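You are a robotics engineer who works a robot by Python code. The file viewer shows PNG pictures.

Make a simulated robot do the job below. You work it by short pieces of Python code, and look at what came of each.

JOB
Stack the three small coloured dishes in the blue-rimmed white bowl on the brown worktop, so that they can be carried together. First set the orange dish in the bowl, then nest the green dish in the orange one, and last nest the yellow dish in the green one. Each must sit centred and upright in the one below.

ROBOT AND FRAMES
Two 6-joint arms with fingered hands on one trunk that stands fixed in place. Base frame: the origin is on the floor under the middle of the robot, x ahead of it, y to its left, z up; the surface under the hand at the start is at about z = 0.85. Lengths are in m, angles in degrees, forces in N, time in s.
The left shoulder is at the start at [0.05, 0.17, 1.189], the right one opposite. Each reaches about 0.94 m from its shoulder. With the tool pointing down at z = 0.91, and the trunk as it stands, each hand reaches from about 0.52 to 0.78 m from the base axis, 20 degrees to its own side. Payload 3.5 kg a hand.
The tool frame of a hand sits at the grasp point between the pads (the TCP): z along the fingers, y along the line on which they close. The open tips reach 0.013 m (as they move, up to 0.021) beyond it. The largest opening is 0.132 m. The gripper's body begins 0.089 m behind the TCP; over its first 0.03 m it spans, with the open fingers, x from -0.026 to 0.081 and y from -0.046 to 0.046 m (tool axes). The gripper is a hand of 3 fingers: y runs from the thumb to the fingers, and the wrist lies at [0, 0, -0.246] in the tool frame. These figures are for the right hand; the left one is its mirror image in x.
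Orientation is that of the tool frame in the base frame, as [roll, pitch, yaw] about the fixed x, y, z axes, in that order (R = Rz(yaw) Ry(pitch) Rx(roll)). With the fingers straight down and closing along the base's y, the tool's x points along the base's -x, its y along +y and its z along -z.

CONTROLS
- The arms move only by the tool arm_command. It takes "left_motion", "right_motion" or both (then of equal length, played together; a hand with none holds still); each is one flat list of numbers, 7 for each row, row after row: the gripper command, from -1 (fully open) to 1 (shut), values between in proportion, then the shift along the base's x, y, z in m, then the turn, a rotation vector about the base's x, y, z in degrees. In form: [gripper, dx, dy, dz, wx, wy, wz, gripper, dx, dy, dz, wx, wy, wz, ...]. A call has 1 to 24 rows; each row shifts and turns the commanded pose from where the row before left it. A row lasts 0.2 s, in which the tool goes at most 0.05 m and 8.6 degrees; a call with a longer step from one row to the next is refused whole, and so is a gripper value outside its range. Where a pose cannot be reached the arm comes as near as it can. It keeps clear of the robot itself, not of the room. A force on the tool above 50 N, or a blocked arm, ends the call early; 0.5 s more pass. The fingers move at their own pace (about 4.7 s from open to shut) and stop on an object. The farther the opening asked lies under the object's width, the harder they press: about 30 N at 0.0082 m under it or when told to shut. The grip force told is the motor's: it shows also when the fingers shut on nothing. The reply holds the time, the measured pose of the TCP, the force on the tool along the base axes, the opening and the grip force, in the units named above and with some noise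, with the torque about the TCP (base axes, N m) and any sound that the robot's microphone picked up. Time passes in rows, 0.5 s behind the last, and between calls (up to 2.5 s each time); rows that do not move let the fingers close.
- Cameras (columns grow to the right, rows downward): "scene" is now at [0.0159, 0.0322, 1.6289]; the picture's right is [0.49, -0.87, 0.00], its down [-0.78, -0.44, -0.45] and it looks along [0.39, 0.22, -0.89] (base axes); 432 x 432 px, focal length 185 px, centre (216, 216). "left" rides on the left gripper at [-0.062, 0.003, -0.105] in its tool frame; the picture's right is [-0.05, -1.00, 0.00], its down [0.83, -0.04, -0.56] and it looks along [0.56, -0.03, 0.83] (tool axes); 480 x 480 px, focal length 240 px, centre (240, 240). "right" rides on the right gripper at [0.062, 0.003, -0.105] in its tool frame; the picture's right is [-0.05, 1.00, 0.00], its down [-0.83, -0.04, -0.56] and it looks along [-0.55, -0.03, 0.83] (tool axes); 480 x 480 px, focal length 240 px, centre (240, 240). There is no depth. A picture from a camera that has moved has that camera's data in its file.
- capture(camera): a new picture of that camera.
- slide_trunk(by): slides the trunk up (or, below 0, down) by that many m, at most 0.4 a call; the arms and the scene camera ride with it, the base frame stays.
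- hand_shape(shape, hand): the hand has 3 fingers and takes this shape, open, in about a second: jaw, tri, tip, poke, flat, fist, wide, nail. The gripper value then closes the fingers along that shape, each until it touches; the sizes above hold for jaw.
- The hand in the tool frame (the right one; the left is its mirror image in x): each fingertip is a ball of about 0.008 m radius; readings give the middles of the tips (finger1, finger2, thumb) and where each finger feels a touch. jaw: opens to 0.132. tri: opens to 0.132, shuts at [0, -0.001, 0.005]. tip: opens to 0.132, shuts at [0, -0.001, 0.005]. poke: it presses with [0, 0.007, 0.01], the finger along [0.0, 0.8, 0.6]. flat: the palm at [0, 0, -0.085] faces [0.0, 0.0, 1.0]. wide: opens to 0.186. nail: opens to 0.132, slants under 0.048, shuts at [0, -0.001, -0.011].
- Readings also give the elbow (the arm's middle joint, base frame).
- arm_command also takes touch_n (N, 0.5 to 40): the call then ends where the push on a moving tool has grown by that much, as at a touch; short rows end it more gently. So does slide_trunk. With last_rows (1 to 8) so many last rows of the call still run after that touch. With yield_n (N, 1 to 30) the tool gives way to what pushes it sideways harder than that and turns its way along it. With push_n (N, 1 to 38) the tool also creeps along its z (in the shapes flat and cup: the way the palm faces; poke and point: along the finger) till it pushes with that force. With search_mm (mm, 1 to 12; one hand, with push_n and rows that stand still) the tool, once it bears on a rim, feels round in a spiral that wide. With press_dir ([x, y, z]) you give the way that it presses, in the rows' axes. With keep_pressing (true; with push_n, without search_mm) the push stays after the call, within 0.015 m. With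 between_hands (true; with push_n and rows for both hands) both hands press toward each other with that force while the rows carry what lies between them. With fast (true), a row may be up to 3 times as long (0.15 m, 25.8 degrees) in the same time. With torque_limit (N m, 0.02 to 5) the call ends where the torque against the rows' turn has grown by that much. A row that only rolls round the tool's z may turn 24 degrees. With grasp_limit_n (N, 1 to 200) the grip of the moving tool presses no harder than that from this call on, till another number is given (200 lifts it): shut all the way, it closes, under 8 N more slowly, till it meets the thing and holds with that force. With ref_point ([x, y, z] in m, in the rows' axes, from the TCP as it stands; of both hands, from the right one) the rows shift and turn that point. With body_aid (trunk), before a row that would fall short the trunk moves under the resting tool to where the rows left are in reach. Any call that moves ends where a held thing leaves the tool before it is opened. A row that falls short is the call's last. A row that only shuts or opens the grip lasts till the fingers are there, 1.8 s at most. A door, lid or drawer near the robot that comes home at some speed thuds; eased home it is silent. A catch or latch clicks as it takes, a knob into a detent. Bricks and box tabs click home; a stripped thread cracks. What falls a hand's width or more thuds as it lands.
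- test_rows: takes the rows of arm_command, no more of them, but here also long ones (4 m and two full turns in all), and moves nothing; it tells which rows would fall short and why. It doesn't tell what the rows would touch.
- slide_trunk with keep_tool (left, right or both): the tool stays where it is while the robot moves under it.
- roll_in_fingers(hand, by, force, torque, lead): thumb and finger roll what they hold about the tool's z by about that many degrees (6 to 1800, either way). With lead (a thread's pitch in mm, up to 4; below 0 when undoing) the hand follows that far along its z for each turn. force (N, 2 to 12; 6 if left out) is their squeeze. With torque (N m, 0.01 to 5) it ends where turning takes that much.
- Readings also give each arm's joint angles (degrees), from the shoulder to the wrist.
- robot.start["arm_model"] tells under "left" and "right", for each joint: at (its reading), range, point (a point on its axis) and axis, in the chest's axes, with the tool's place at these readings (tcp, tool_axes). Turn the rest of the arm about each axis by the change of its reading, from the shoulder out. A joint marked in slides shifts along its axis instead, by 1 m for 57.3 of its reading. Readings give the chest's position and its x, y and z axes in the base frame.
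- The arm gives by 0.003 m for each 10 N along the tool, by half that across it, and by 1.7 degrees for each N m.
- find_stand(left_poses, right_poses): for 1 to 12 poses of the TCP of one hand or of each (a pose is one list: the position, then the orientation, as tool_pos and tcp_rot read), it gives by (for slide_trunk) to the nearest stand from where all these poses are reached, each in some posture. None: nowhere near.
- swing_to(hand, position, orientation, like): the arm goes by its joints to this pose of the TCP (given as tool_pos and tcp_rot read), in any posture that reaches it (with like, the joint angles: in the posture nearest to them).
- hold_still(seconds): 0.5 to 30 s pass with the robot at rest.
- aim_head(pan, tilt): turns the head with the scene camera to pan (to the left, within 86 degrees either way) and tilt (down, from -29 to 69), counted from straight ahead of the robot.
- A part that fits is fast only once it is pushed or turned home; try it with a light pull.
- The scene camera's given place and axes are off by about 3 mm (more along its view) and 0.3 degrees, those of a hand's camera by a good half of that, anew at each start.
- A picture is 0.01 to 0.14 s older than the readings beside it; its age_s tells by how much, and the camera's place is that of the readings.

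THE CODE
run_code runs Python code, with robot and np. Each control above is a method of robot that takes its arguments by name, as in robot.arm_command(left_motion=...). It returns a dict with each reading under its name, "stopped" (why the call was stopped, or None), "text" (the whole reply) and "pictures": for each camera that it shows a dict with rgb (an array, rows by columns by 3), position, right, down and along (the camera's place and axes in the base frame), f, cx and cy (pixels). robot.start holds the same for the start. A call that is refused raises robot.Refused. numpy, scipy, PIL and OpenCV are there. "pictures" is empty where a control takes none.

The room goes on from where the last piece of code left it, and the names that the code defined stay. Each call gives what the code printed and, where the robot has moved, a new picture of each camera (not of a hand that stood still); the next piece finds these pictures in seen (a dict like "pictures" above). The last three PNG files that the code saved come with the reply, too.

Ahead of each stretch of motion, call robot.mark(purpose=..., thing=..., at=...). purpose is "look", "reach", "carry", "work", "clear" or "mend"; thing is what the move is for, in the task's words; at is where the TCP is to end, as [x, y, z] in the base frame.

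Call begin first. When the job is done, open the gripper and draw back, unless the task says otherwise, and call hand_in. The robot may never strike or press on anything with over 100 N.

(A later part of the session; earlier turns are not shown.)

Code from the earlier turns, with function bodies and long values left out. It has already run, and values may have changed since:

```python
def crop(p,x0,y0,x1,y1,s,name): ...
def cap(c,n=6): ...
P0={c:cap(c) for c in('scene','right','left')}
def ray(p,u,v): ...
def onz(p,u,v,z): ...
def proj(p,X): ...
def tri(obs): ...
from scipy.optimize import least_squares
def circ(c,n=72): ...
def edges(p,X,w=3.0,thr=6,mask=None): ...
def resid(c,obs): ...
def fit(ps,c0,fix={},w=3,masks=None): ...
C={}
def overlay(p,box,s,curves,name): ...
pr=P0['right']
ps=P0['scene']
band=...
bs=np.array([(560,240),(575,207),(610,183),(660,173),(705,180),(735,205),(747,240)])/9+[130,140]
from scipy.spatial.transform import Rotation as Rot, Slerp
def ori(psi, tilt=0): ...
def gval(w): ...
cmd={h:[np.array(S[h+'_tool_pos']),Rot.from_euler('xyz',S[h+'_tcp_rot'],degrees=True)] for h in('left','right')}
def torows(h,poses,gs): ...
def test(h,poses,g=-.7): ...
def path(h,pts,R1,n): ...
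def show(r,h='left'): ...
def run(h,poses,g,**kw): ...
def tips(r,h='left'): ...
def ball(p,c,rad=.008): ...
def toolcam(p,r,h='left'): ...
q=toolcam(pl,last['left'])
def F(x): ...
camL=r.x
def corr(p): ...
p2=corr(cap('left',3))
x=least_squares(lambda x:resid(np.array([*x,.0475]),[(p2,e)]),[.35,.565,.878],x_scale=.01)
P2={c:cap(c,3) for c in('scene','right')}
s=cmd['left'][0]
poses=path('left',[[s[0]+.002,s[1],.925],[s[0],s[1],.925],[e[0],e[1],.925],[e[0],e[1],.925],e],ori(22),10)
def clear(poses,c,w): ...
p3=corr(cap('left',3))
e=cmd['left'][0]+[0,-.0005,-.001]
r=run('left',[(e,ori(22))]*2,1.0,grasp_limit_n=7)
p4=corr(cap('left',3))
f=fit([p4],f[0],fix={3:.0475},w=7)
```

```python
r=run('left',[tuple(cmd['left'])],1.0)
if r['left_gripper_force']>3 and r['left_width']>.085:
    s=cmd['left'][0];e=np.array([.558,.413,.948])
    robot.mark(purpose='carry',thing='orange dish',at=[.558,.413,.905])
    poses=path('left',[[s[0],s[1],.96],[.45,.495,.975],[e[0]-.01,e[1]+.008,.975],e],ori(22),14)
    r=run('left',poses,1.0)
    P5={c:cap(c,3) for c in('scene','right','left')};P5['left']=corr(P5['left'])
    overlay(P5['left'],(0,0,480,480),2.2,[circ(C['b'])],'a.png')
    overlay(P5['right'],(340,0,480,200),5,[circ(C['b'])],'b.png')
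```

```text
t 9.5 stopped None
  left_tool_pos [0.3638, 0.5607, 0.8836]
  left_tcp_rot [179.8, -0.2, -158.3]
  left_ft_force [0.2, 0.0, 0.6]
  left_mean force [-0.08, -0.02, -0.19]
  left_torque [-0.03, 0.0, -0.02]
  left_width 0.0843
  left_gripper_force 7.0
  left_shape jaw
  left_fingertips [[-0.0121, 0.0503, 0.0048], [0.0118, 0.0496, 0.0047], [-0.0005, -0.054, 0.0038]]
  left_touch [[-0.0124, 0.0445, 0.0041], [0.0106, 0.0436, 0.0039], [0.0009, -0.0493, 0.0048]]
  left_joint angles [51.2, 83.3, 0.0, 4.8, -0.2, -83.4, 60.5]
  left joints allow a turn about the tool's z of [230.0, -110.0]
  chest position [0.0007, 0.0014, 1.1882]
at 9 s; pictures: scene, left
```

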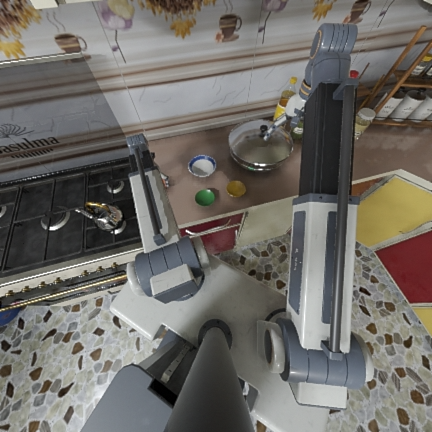

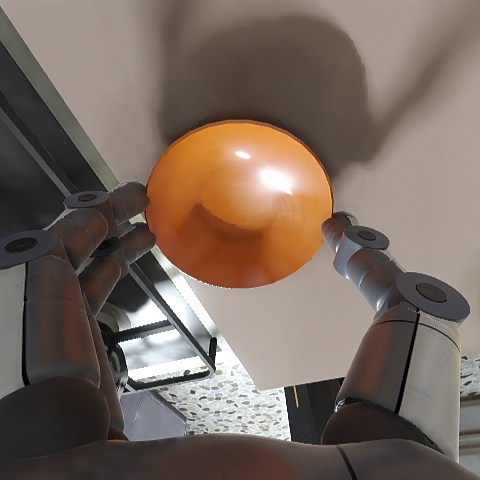

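```python
s=cmd['left'][0];e=np.array([.557,.415,.946])
robot.mark(purpose='carry',thing='orange dish',at=[.557,.415,.905])
poses=path('left',[[s[0],s[1],.96],[.45,.495,.975],[e[0]-.01,e[1]+.008,.972],e],ori(22),14)
r=run('left',poses,1.0)
P5={c:cap(c,3) for c in('scene','right','left')};P5['left']=corr(P5['left'])
overlay(P5['left'],(0,0,480,480),2.2,[circ(C['b'])],'a.png')
overlay(P5['right'],(340,0,480,200),5,[circ(C['b'])]+[ball(P5['right'],t) for t in tips(r)],'b.png')
```

```text
t 10.6 stopped stopped in row 4 (left hand): the held thing left the tool; the commanded pose is now the measured one
  left_tool_pos [0.375, 0.5519, 0.9229]
  left_tcp_rot [179.7, -0.2, -158.3]
  left_ft_force [-0.1, -0.1, -0.5]
  left_torque [0.0, 0.01, 0.01]
  left_width 0.0582
  left_gripper_force 0.1
  left_shape jaw
  left_fingertips [[-0.0114, 0.0362, 0.0054], [0.0116, 0.0364, 0.0054], [0.0004, -0.0387, 0.0038]]
  left_joint angles [49.5, 87.9, 0.0, 4.6, -0.3, -87.9, 62.2]
  left joints allow a turn about the tool's z of [230.0, -110.0]
  chest position [0.0007, 0.0013, 1.1882]
at 12 s; pictures: scene, left, a.png, b.png
```

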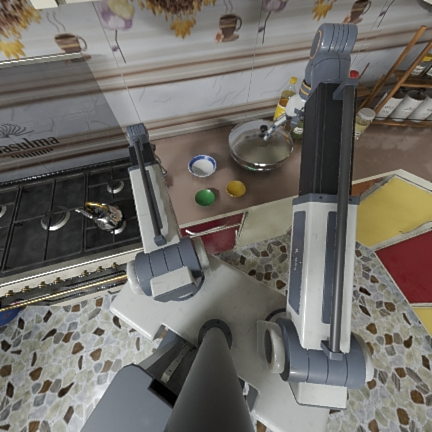

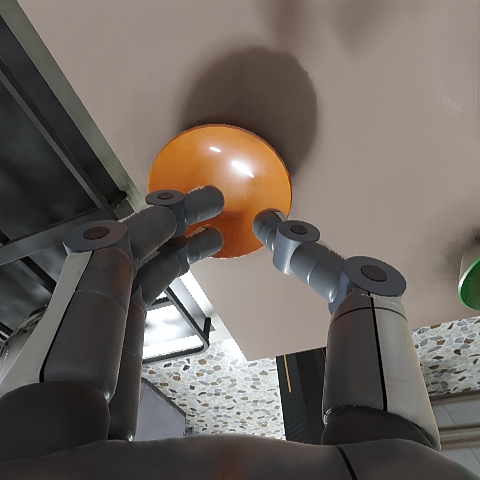

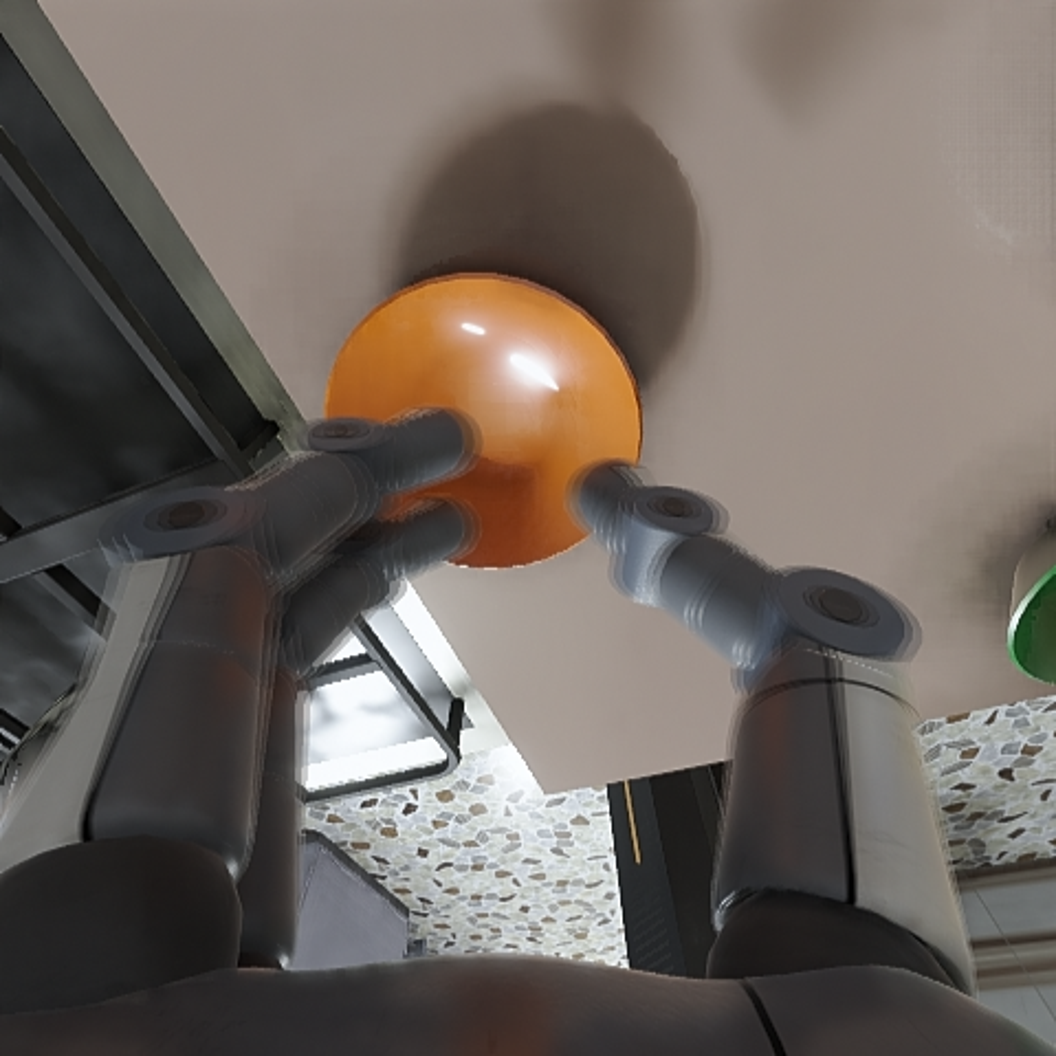

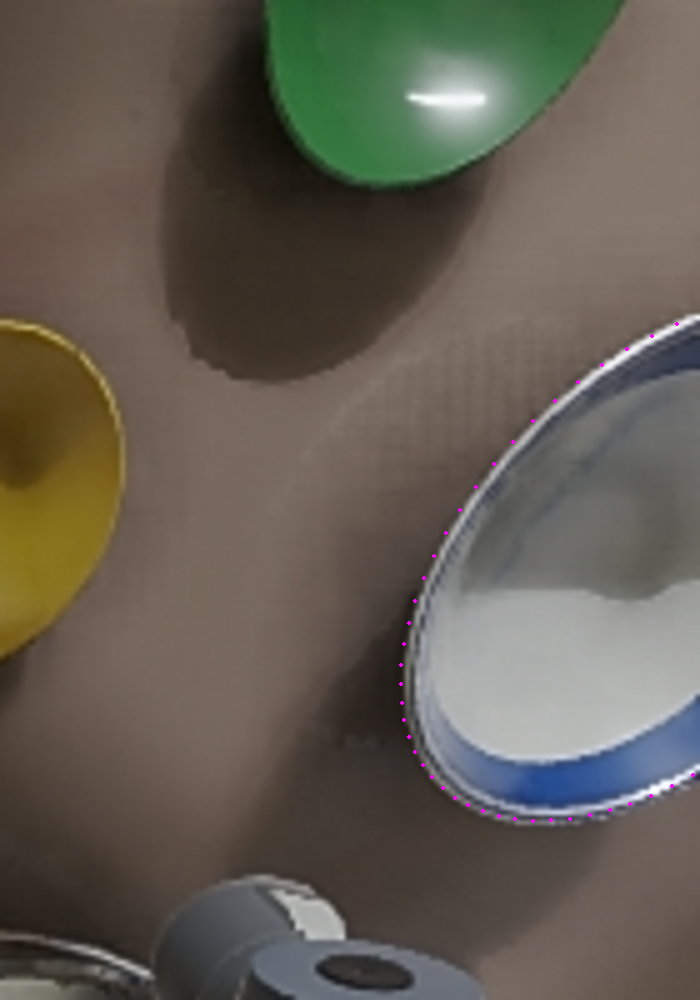

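```python
print(r['text'][:900])
qT={k:q[k] for k in('right','down','along','f','cx','cy')};qT['position']=camL
def intool(p):
    o=dict(qT);o['rgb']=p['rgb'];return o
def tcp_from_cam(p):
    M=np.stack([p['right'],p['down'],p['along']],1)@np.stack([q['right'],q['down'],q['along']],1).T
    return p['position']-M@camL
for p in(p3,p4): print(fit([intool(p)],[0,0,.005,.0475],fix={3:.0475},w=7),tcp_from_cam(p))
p6=corr(seen['left'])
f=fit([p6],C['o'],fix={3:.0475},w=9,masks=[lambda q:q[1]<185 or (q[1]>245 and 220<q[0]<258) or (q[0]>280 and q[1]<212)]);print(f,tcp_from_cam(p6))
overlay(p6,(100,80,340,320),4,[circ(f[0])],'a.png')
crop(p4,40,130,440,330,3,'b.png')
```

```text
time: 10.6
left_tool_pos: [0.375, 0.5519, 0.9229]
left_tcp_rot: [179.7, -0.2, -158.3]
left_ft_force: [-0.1, -0.1, -0.5]
left_torque: [0.0, 0.01, 0.01]
left_width: 0.0582
left_gripper_force: 0.1
left_shape: jaw
left_fingertips: [[-0.0114, 0.0362, 0.0054], [0.0116, 0.0364, 0.0054], [0.0004, -0.0387, 0.0038]]
left_joint angles: [49.5, 87.9, 0.0, 4.6, -0.3, -87.9, 62.2]
left_elbow: [0.3117, 0.4763, 1.1749]
right_tool_pos: [0.5551, 0.0591, 1.2025]
right_tcp_rot: [180.0, 0.1, -179.8]
right_ft_force: [0.0, -0.4, -0.2]
right_torque: [-0.03, -0.01, -0.01]
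right_width: 0.1317
right_gripper_force: 0.0
right_shape: jaw
right_fingertips: [[0.012, 0.074, 0.0054], [-0.0124, 0.0737, 0.0052], [0.0, -0.0749, 0.0037]]
right_joint angles: [-24.4, 115.3, 0.0, 11.0, -0.1, -115.2, -65.7]
right_elbow: [0.4698, 0.0208, 1.4055]
left joints allow a turn about the tool's z of: [230.0, -110.0]
trunk travel left (dow
(array([-0.001 , -0.0014,  0.0053,  0.0475]), np.float64(0.32945463716926454), [72]) [0.3606 0.5606 0.8832]
(array([-0.0009, -0.0007,  0.0046,  0.0475]), np.float64(0.5155741630533679), [72]) [0.3612 0.5607 0.8814]
(array([0.3618, 0.5599, 0.8772, 0.0475]), np.float64(0.40045364678406936), [42]) [0.3721 0.5528 0.9213]
at 12 s; pictures: a.png, b.png
```

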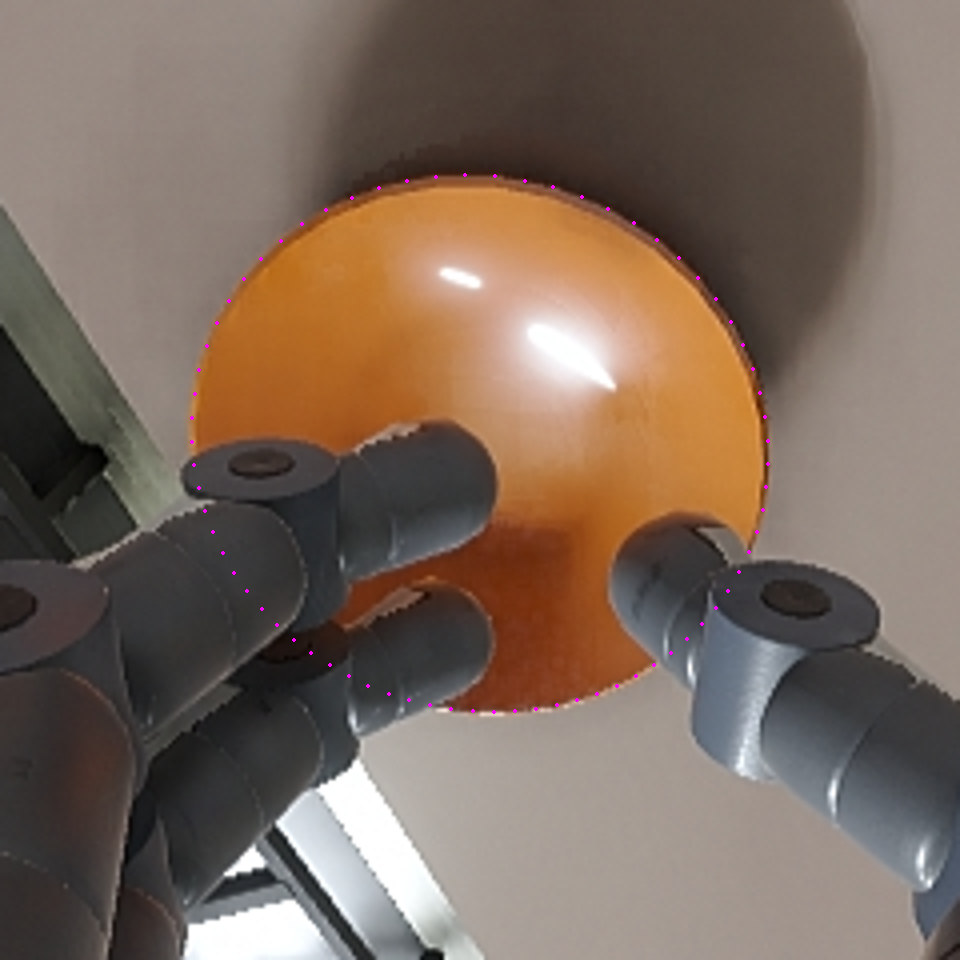

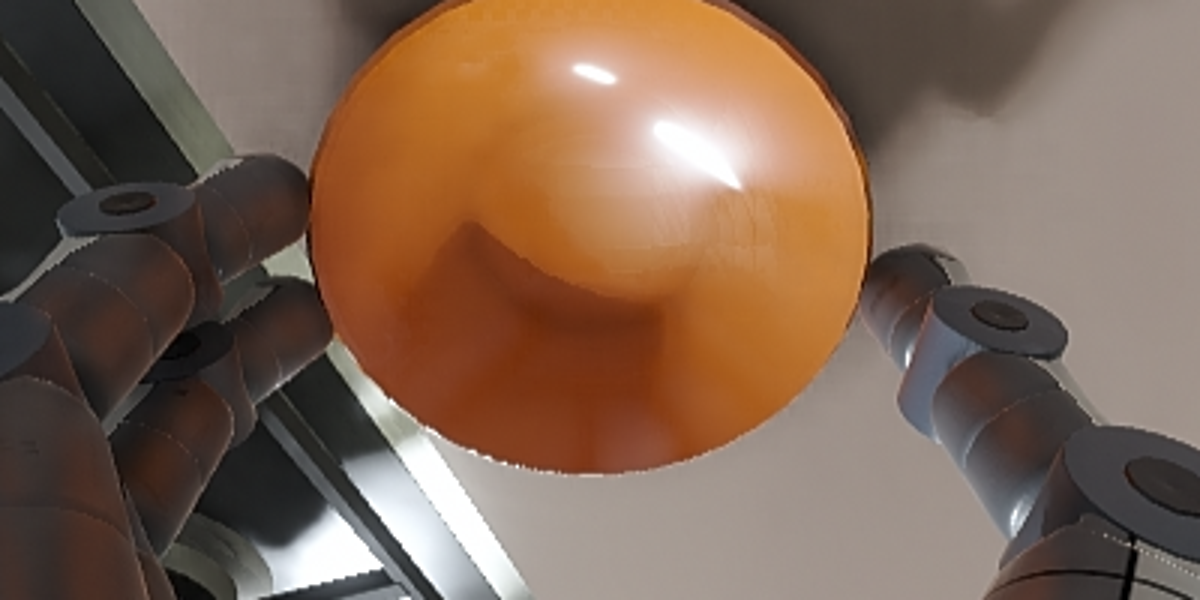

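```python
cmd['left'][0]=tcp_from_cam(p6)
e=np.array([.3613,.5612,.8768])
robot.mark(purpose='mend',thing='orange dish',at=list(e))
r=run('left',path('left',[[e[0],e[1],.903]],ori(22),13),gval(.111))
if r['left_width']<.104: r=run('left',[tuple(cmd['left'])],gval(.111))
r=run('left',path('left',[e],ori(22),4),gval(.111))
p7=corr(cap('left',2))
print(fit([intool(p7)],[0,-.001,.0,.0475],fix={3:.0475},w=8),tcp_from_cam(p7))
```

```text
t 16.7 stopped None
  left_tool_pos [0.3643, 0.5611, 0.9035]
  left_tcp_rot [179.8, -0.2, -158.3]
  left_ft_force [0.3, 0.0, 0.3]
  left_torque [-0.01, 0.0, -0.01]
  left_width 0.1058
  left_gripper_force 0.1
  left_shape jaw
  left_fingertips [[-0.0121, 0.0633, 0.0043], [0.0123, 0.0639, 0.0047], [-0.0008, -0.0635, 0.004]]
  left_joint angles [51.1, 85.8, 0.0, 4.7, -0.3, -85.8, 60.6]
  left joints allow a turn about the tool's z of [230.0, -110.0]
  chest position [0.0007, 0.0014, 1.1883]
t 17.8 stopped None
  left_tool_pos [0.3637, 0.5614, 0.8774]
  left_tcp_rot [179.8, -0.2, -158.3]
  left_ft_force [0.3, 0.7, 0.4]
  left_torque [0.01, 0.02, 0.0]
  left_width 0.1058
  left_gripper_force 0.0
  left_shape jaw
  left_fingertips [[-0.0121, 0.0633, 0.0043], [0.0123, 0.0639, 0.0047], [-0.0008, -0.0635, 0.004]]
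  left_joint angles [51.2, 82.8, 0.0, 4.8, -0.3, -82.8, 60.6]
  left joints allow a turn about the tool's z of [230.0, -110.0]
  chest position [0.0007, 0.0015, 1.1883]
(array([-0.0001, -0.0018, -0.0005,  0.0475]), np.float64(0.5567268088756161), [72]) [0.3617 0.5601 0.8759]
at 18 s; pictures: scene, left
```

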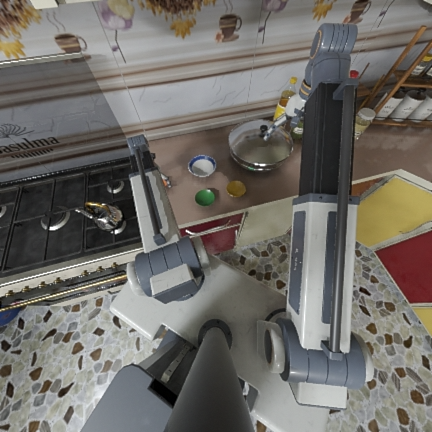

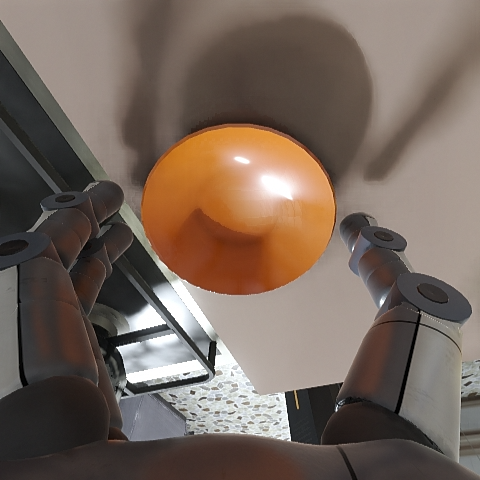

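```python
GH=gval(.080)
r=run('left',[tuple(cmd['left'])]*3,GH,grasp_limit_n=5)
def circ3(x,R=.0475,n=72):
    a=np.linspace(0,2*np.pi,n,endpoint=False)
    return x[:3]+Rot.from_rotvec([x[3],x[4],0]).apply(np.stack([R*np.cos(a),R*np.sin(a),0*a],-1))
def fit3(ps,x0,R=.0475,w=7,masks=None):
    x=np.array(list(x0)+[0]*(5-len(x0)),float)
    for it in range(4):
        obs=[(p,edges(p,circ3(x,R,120),w if it==0 else min(w,3),mask=masks[i] if masks else None)) for i,p in enumerate(ps)]
        def F(x):
            n=Rot.from_rotvec([x[3],x[4],0]).apply([0,0,1]);o=[]
            for p,E in obs:
                if len(E)==0: continue
                D=np.array([ray(p,u,v) for u,v in E]);t=((x[:3]-p['position'])@n)/(D@n);Q=p['position']+D*t[:,None]
                o.append((np.linalg.norm(Q-x[:3],axis=1)-R)*p['f']/((Q-p['position'])@p['along']))
            return np.concatenate(o)
        rr=least_squares(F,x,loss='soft_l1',f_scale=.4,x_scale=[.01,.01,.01,.1,.1]);x=rr.x
    print('centre',x[:3],'tilt deg',np.degrees(x[3:]),'rms',round(np.sqrt(np.mean(rr.fun**2)),2),[len(o[1]) for o in obs]);return x
p8=corr(cap('left',2));x8=fit3([intool(p8)],[0,-.002,-.001]);print(tcp_from_cam(p8))
overlay(intool(p8),(40,90,440,330),3,[circ3(x8)],'a.png')
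```

```text
t 19.1 stopped None
  left_tool_pos [0.3637, 0.5614, 0.8773]
  left_tcp_rot [179.8, -0.2, -158.3]
  left_ft_force [0.4, -0.7, 0.2]
  left_mean force [-0.29, 0.06, 0.13]
  left_torque [0.0, 0.0, 0.02]
  left_width 0.0816
  left_gripper_force 4.8
  left_shape jaw
  left_fingertips [[-0.0119, 0.0471, 0.0053], [0.0123, 0.0473, 0.005], [-0.0002, -0.0555, 0.0045]]
  left_touch [[-0.0104, 0.0429, -0.0005], [0.0122, 0.0442, -0.0006], [0.0002, -0.0481, -0.0012]]
  left_joint angles [51.1, 82.8, 0.0, 4.8, -0.3, -82.8, 60.6]
  left joints allow a turn about the tool's z of [230.0, -110.0]
  chest position [0.0007, 0.0015, 1.1882]
centre [ 0.0002 -0.002  -0.0002] tilt deg [0.6021 0.5291] rms 0.88 [117]
[0.3617 0.5601 0.8758]
at 19 s; pictures: scene, left, a.png
```

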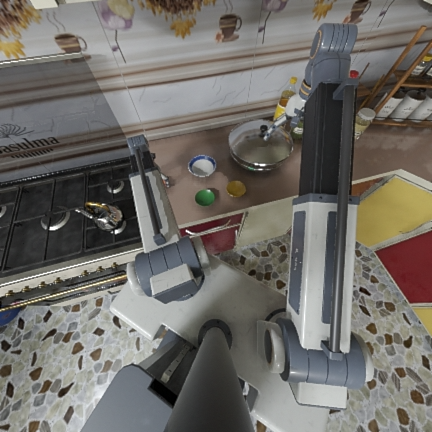

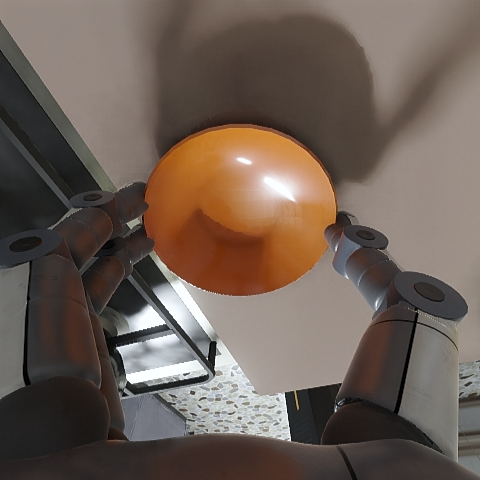

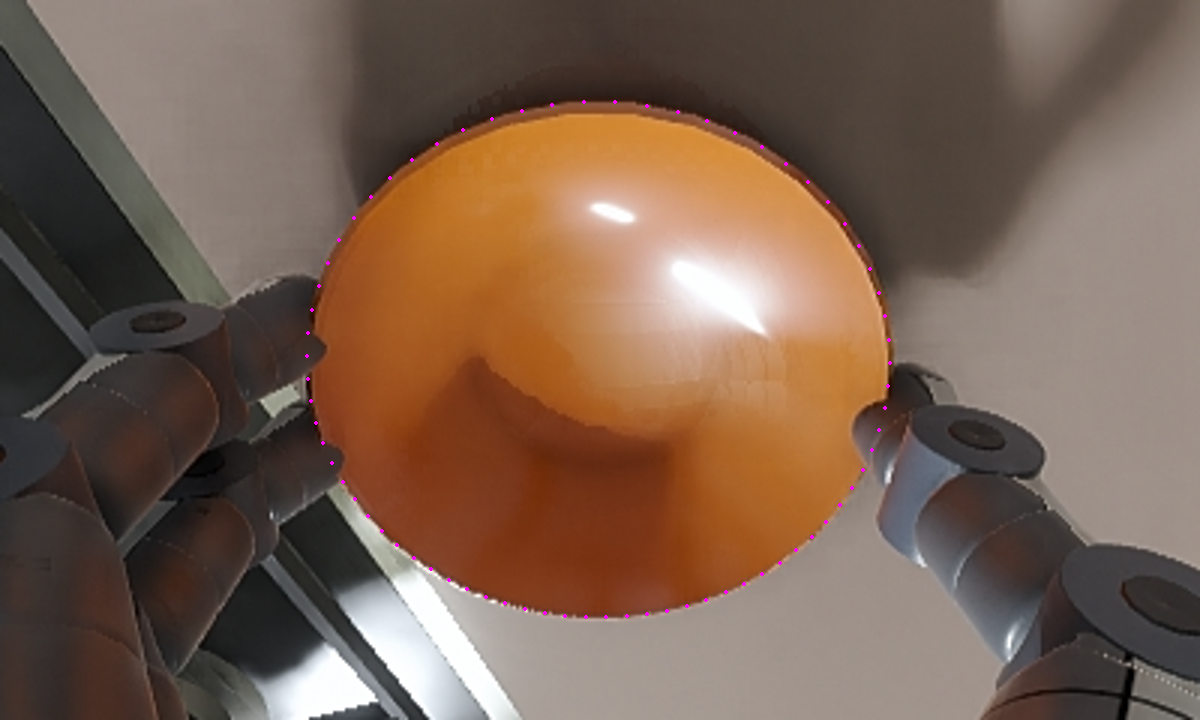

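```python
s=cmd['left'][0];e=np.array([.557,.415,.942])
robot.mark(purpose='carry',thing='orange dish',at=[.557,.415,.902])
poses=path('left',[[s[0],s[1],.955],[.45,.495,.97],[e[0]-.01,e[1]+.008,.968],e],ori(22),16)
r=run('left',poses,GH)
if not r['stopped']:
    P5={c:cap(c,2) for c in('scene','right','left')};P5['left']=corr(P5['left'])
    x9=fit3([intool(P5['left'])],x8);print(tcp_from_cam(P5['left']))
    overlay(P5['left'],(0,0,480,480),2.2,[circ(C['b'])],'a.png')
    overlay(P5['right'],(340,0,480,200),5,[circ(C['b'])]+[ball(P5['right'],t) for t in tips(r)],'b.png')
```

```text
t 22.5 stopped None
  left_tool_pos [0.5596, 0.4148, 0.9433]
  left_tcp_rot [-179.9, 0.1, -157.7]
  left_ft_force [-0.3, -1.0, -1.0]
  left_torque [0.02, 0.02, -0.01]
  left_width 0.0814
  left_gripper_force 4.7
  left_shape jaw
  left_fingertips [[-0.0119, 0.0471, 0.0053], [0.0123, 0.0473, 0.005], [-0.0002, -0.0555, 0.0045]]
  left_touch [[-0.0112, 0.0427, -0.0012], [0.0114, 0.0435, -0.0019], [0.0006, -0.0477, -0.0012]]
  left_joint angles [25.6, 90.2, 0.0, 8.2, 0.1, -90.0, 86.7]
  left joints allow a turn about the tool's z of [250.0, -80.0]
  chest position [0.001, 0.0013, 1.1882]
centre [ 0.0001 -0.0022 -0.0011] tilt deg [0.6634 0.0061] rms 0.89 [116]
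[0.558  0.4155 0.9432]
at 23 s; pictures: scene, left, a.png, b.png
```

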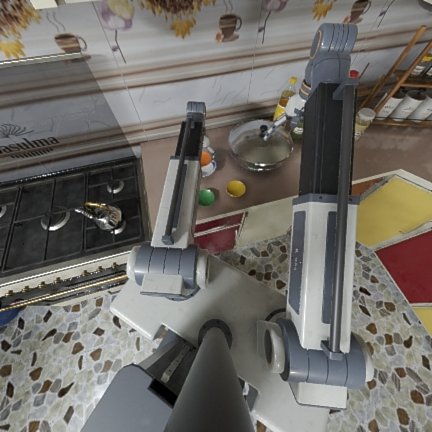

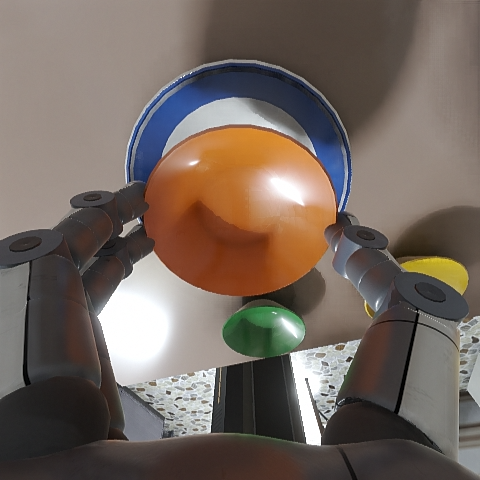

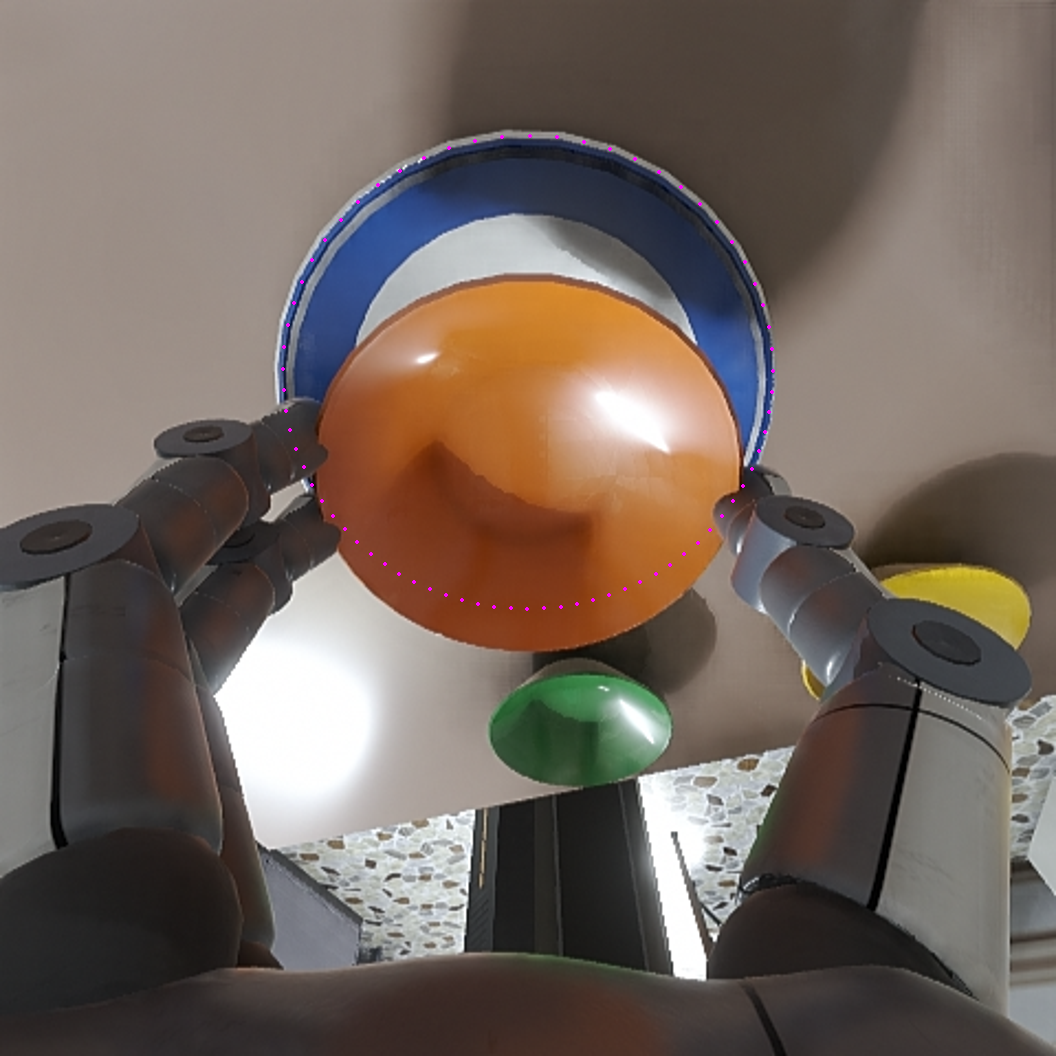

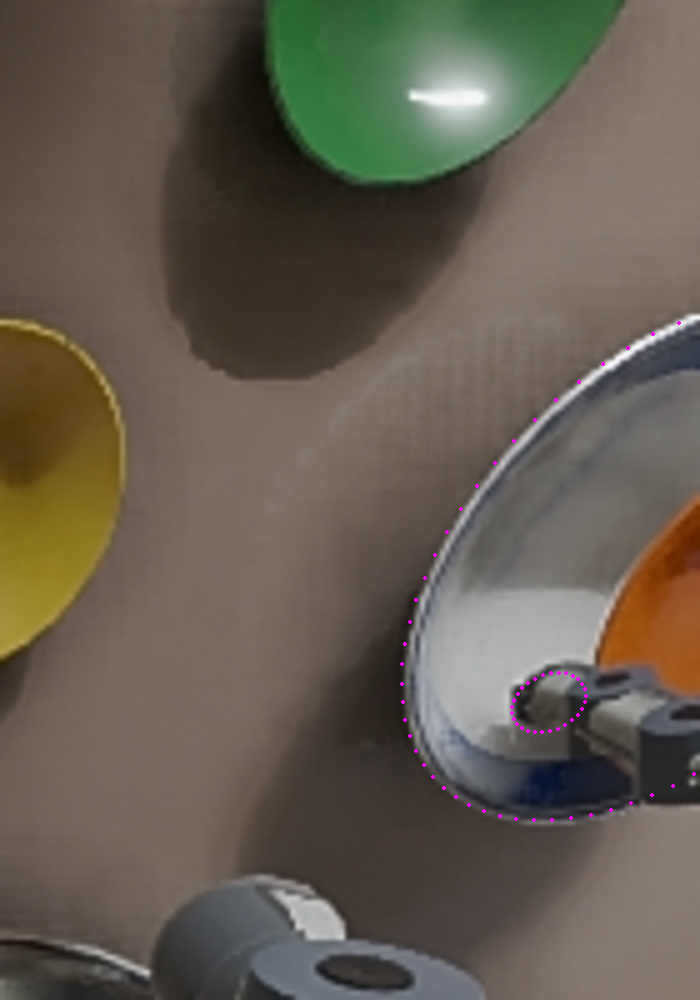

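```python
pl=P5['left']
fb=fit([pl,P0['right'],P0['scene']],C['b'],w=6,masks=[lambda q:q[1]<178 or (q[0]>300 and q[1]<205),None,None]);print(fb)
fb2=fit([pl],fb[0],fix={2:fb[0][2]},w=4,masks=[lambda q:q[1]<178 or (q[0]>300 and q[1]<205)]);print(fb2)
bl=np.array([(358,338),(375,298),(410,255),(460,225),(520,214),(580,222),(635,252),(675,297),(695,340)])/2.2
x=least_squares(lambda x:resid(x,[(pl,bl),(pr,band),(ps,bs)]),[.558,.413,.887,.055],x_scale=.01);print('band',x.x,x.fun)
print('green',fit([pl,P0['right'],P0['scene']],C['g'],w=4))
overlay(pl,(100,40,380,240),4,[circ(fb2[0]),circ(x.x)],'a.png')
crop(pl,200,280,330,370,9,'b.png')
```

```text
(array([0.5575, 0.4134, 0.9002, 0.0715]), np.float64(0.6180280043949746), [36, 39, 72])
(array([0.5573, 0.4133, 0.9002, 0.0717]), np.float64(0.4524921607866268), [35])
band [0.558  0.4132 0.8857 0.0547] [ 0.0826  0.0345  0.2888  0.1658 -0.4423 -0.3539 -0.6646 -0.6159  0.0739
  2.1088  1.4954  0.6314  0.298   0.1919 -0.2156  0.3412 -0.1815  0.3556
 -0.1256 -0.72    0.0935  0.116  -0.0832 -0.0891  0.2702 -0.0586 -0.3187]
green (array([0.4085, 0.3118, 0.8787, 0.0474]), np.float64(0.9057998323762209), [72, 30, 72])
at 23 s; pictures: a.png, b.png
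```

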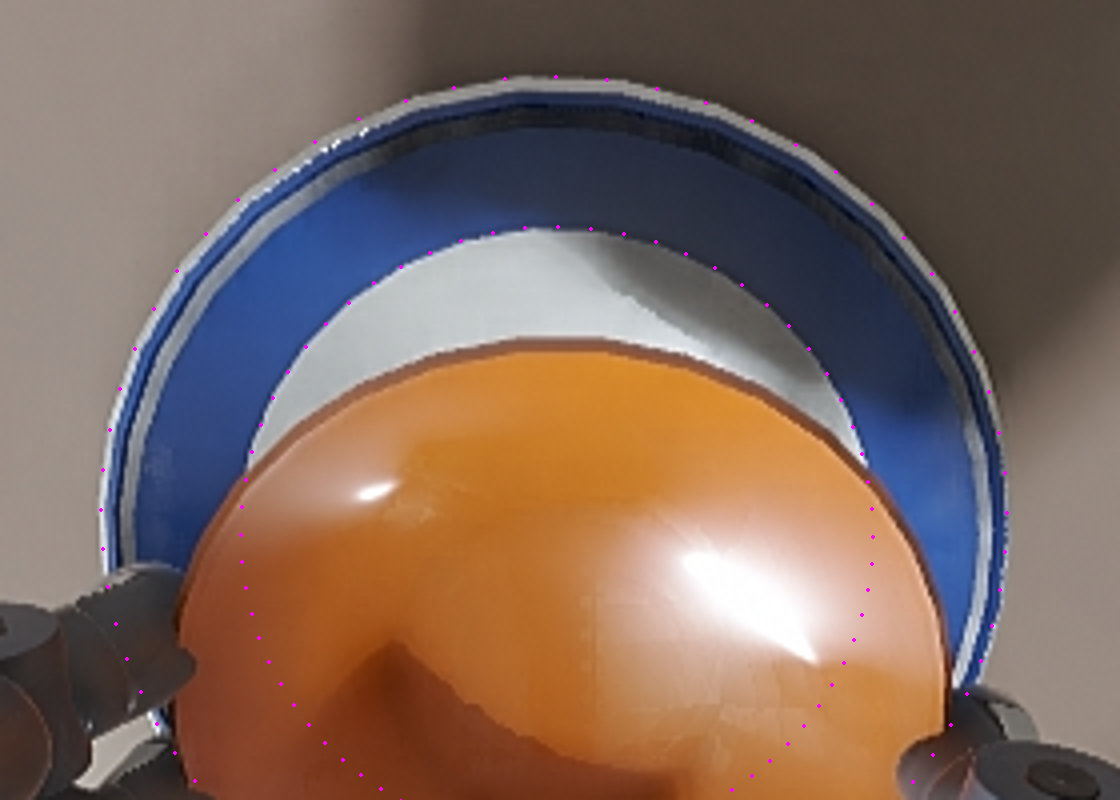

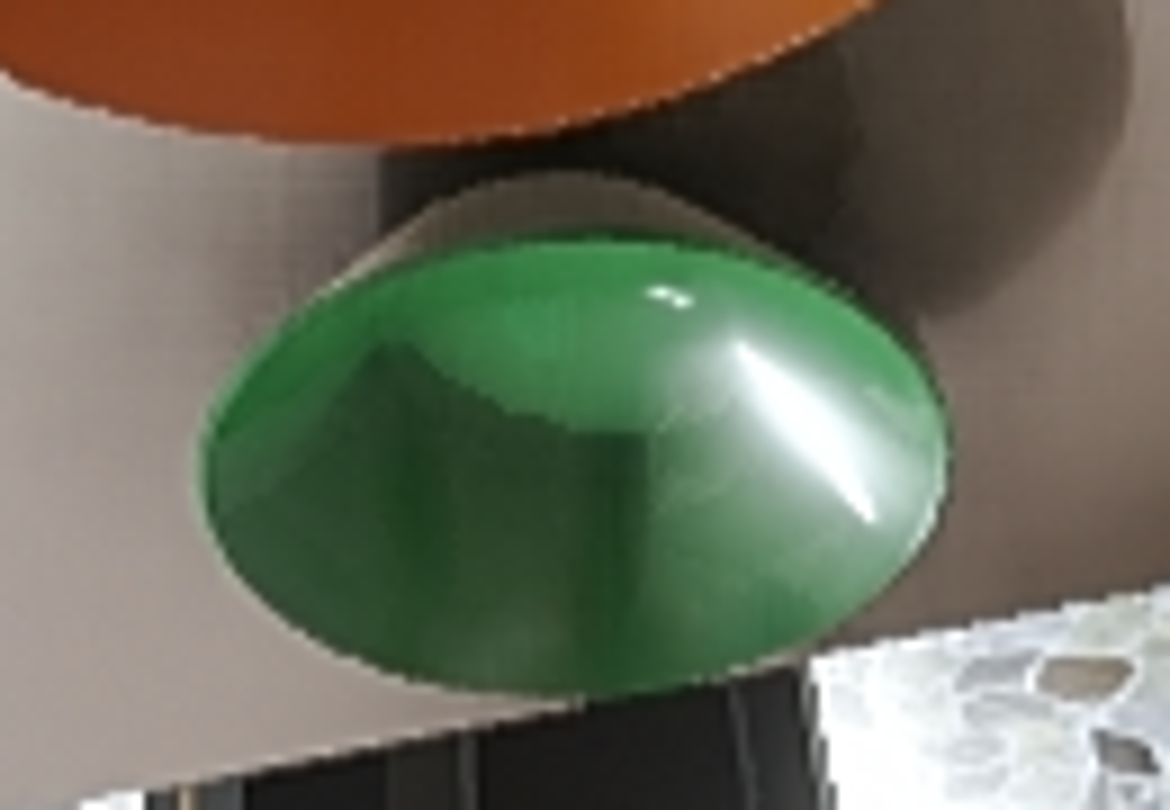

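```python
C['b']=np.array([.5576,.4133,.9002,.0716])
e=np.array([.5557,.4154,.902])
robot.mark(purpose='carry',thing='orange dish',at=list(e))
r=run('left',path('left',[[e[0],e[1],.925],e],ori(22),6),GH,touch_n=2.5)
P6={c:cap(c,2) for c in('right','left')};P6['left']=corr(P6['left'])
x9=fit3([intool(P6['left'])],x8,w=4);print(tcp_from_cam(P6['left']))
print(fit([intool(P6['left'])],[0,-.003,.003,.0716],fix={3:.0716},w=6,masks=[lambda q:q[1]<180]))
overlay(P6['left'],(0,0,480,480),2.2,[circ(C['b'])],'a.png')
overlay(P6['right'],(340,0,480,200),5,[circ(C['b'])],'b.png')
```

```text
t 25.1 stopped stopped in row 6 (left hand): the force on the tool changed by as much as was asked; the commanded pose now lies on the row's line, as far along as the tool got
  left_tool_pos [0.5593, 0.4147, 0.9048]
  left_tcp_rot [-179.9, 0.2, -157.7]
  left_ft_force [-0.2, 0.6, -1.5]
  left_torque [-0.01, 0.01, -0.02]
  left_width 0.0809
  left_gripper_force 5.0
  left_shape jaw
  left_fingertips [[-0.0119, 0.0471, 0.0053], [0.0123, 0.0473, 0.005], [-0.0002, -0.0555, 0.0045]]
  left_touch [[-0.0112, 0.0428, -0.0007], [0.0119, 0.0435, -0.0012], [-0.001, -0.0503, 0.0014]]
  left_joint angles [25.8, 86.3, 0.0, 8.2, 0.1, -86.0, 86.5]
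  left joints allow a turn about the tool's z of [250.0, -80.0]
  chest position [0.0009, 0.0013, 1.1882]
centre [ 0.     -0.0022 -0.0013] tilt deg [-0.096  0.338] rms 0.7 [114]
[0.5562 0.4151 0.9046]
(array([ 0.    , -0.0035,  0.0043,  0.0716]), np.float64(0.7730418244336541), [28])
at 25 s; pictures: scene, left, a.png, b.png
```

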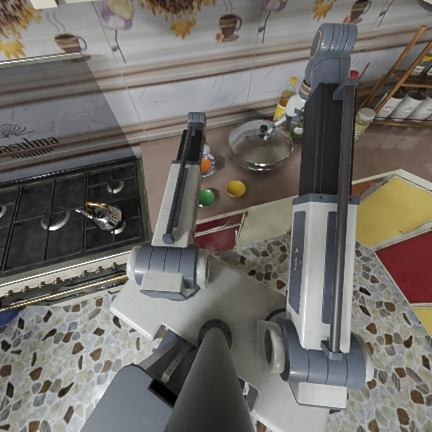

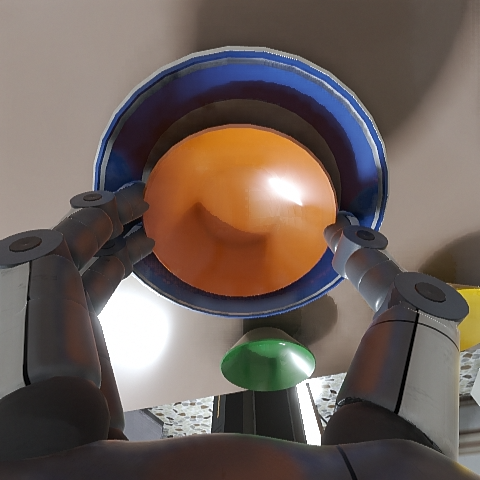

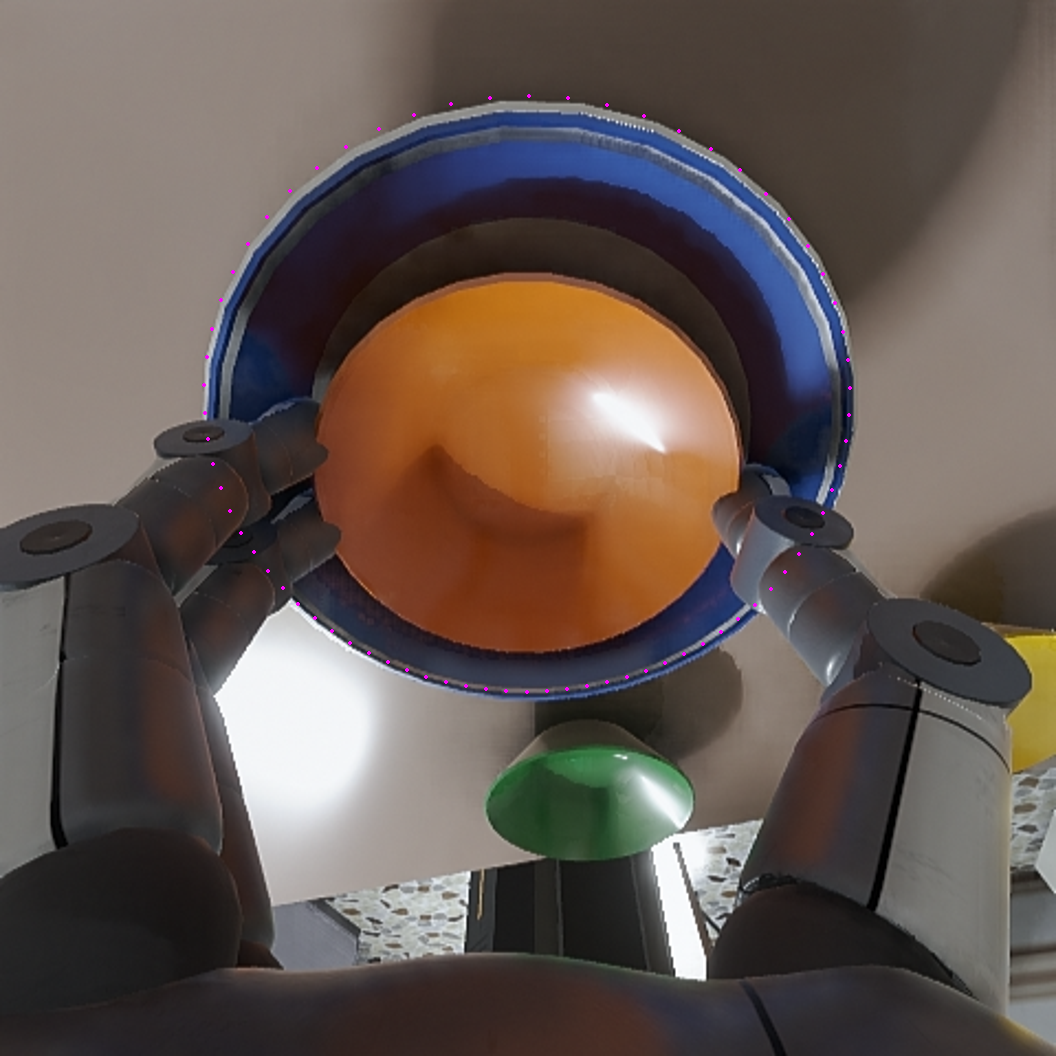

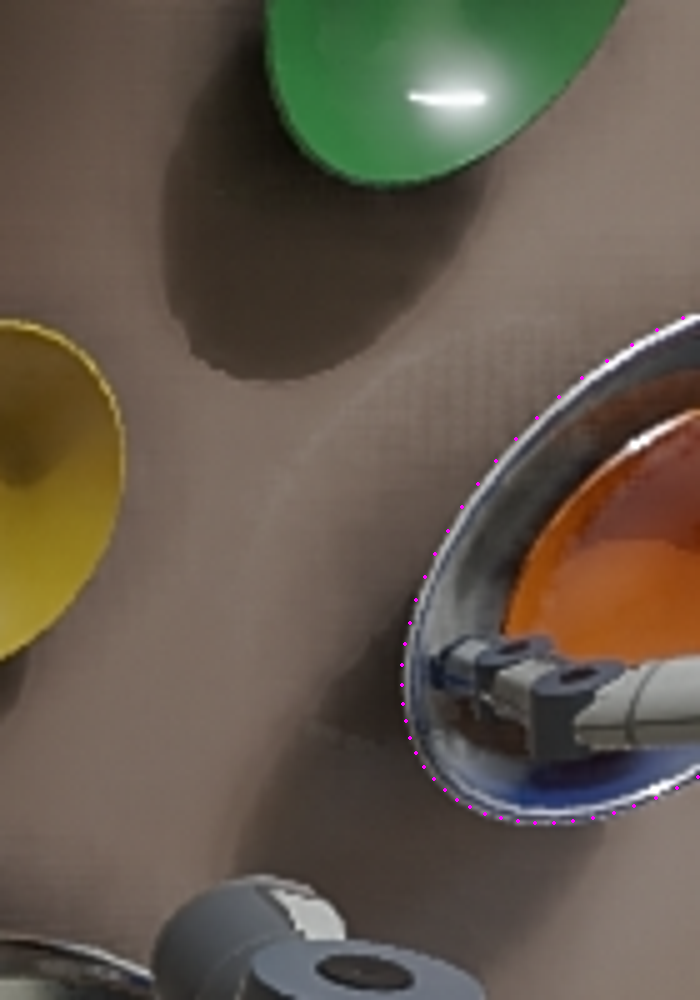

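```python
cmd['left']=[np.array([.5557,.4154,.9036]),ori(22)]
ty=ori(22).apply([0,1,0]);s=cmd['left'][0].copy()
robot.mark(purpose='clear',thing='orange dish',at=list(s+[0,0,.006]))
poses=[(s+ty*a+[0,0,b],ori(22)) for a,b in[(-.0005,.001),(-.001,.0025),(-.0015,.004),(-.002,.0055),(-.002,.006)]]
r=run('left',poses,[gval(w) for w in(.085,.089,.093,.097,.097)])
print(r['text'][-400:])
P7={c:cap(c,2) for c in('right','left')};P7['left']=corr(P7['left'])
x9=fit3([intool(P7['left'])],[0,-.001,.02],w=10);print(tcp_from_cam(P7['left']))
print(fit([intool(P7['left'])],[0,-.001,.009,.0716],fix={3:.0716},w=6,masks=[lambda q:q[1]<180]))
overlay(intool(P7['left']),(0,0,480,480),2.2,[circ3(x9)],'a.png')
```

```text
t 26.5 stopped None
  left_tool_pos [0.5585, 0.4129, 0.911]
  left_tcp_rot [-179.9, 0.2, -157.7]
  left_ft_force [-0.1, -1.3, 2.1]
  left_torque [-0.03, 0.02, 0.02]
  left_width 0.0955
  left_gripper_force 0.0
  left_shape jaw
  left_fingertips [[-0.0119, 0.0552, 0.0066], [0.0117, 0.053, 0.0064], [-0.0009, -0.0579, 0.0056]]
  left_touch [[-0.0163, 0.0576, 0.0141], [0.0162, 0.0567, 0.0147], [-0.0043, -0.0627, 0.0131]]
  left_joint angles [25.5, 86.9, 0.0, 8.1, 0.1, -86.7, 86.7]
  left joints allow a turn about the tool's z of [250.0, -80.0]
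  chest position [0.0009, 0.0016, 1.1884]
.0052], [0.0, -0.0749, 0.0037]]
right_joint angles: [-24.4, 115.3, 0.0, 11.0, -0.1, -115.2, -65.7]
right_elbow: [0.4698, 0.0208, 1.4055]
left joints allow a turn about the tool's z of: [250.0, -80.0]
trunk travel left (down, up): [-0.674, 0.036]
chest position: [0.0009, 0.0016, 1.1884]
chest axes: [[1.0, -0.0001, -0.0009], [0.0001, 1.0, -0.0005], [0.0009, 0.0005, 1.0]]
head pan, tilt: [29.2, 63.2]
centre [-0.0035 -0.001   0.0075] tilt deg [ 0.1821 -5.8301] rms 1.13 [120]
[0.5583 0.4124 0.9099]
(array([-0.0005, -0.0013,  0.0098,  0.0716]), np.float64(0.8401806304777174), [30])
at 27 s; pictures: scene, left, a.png
```

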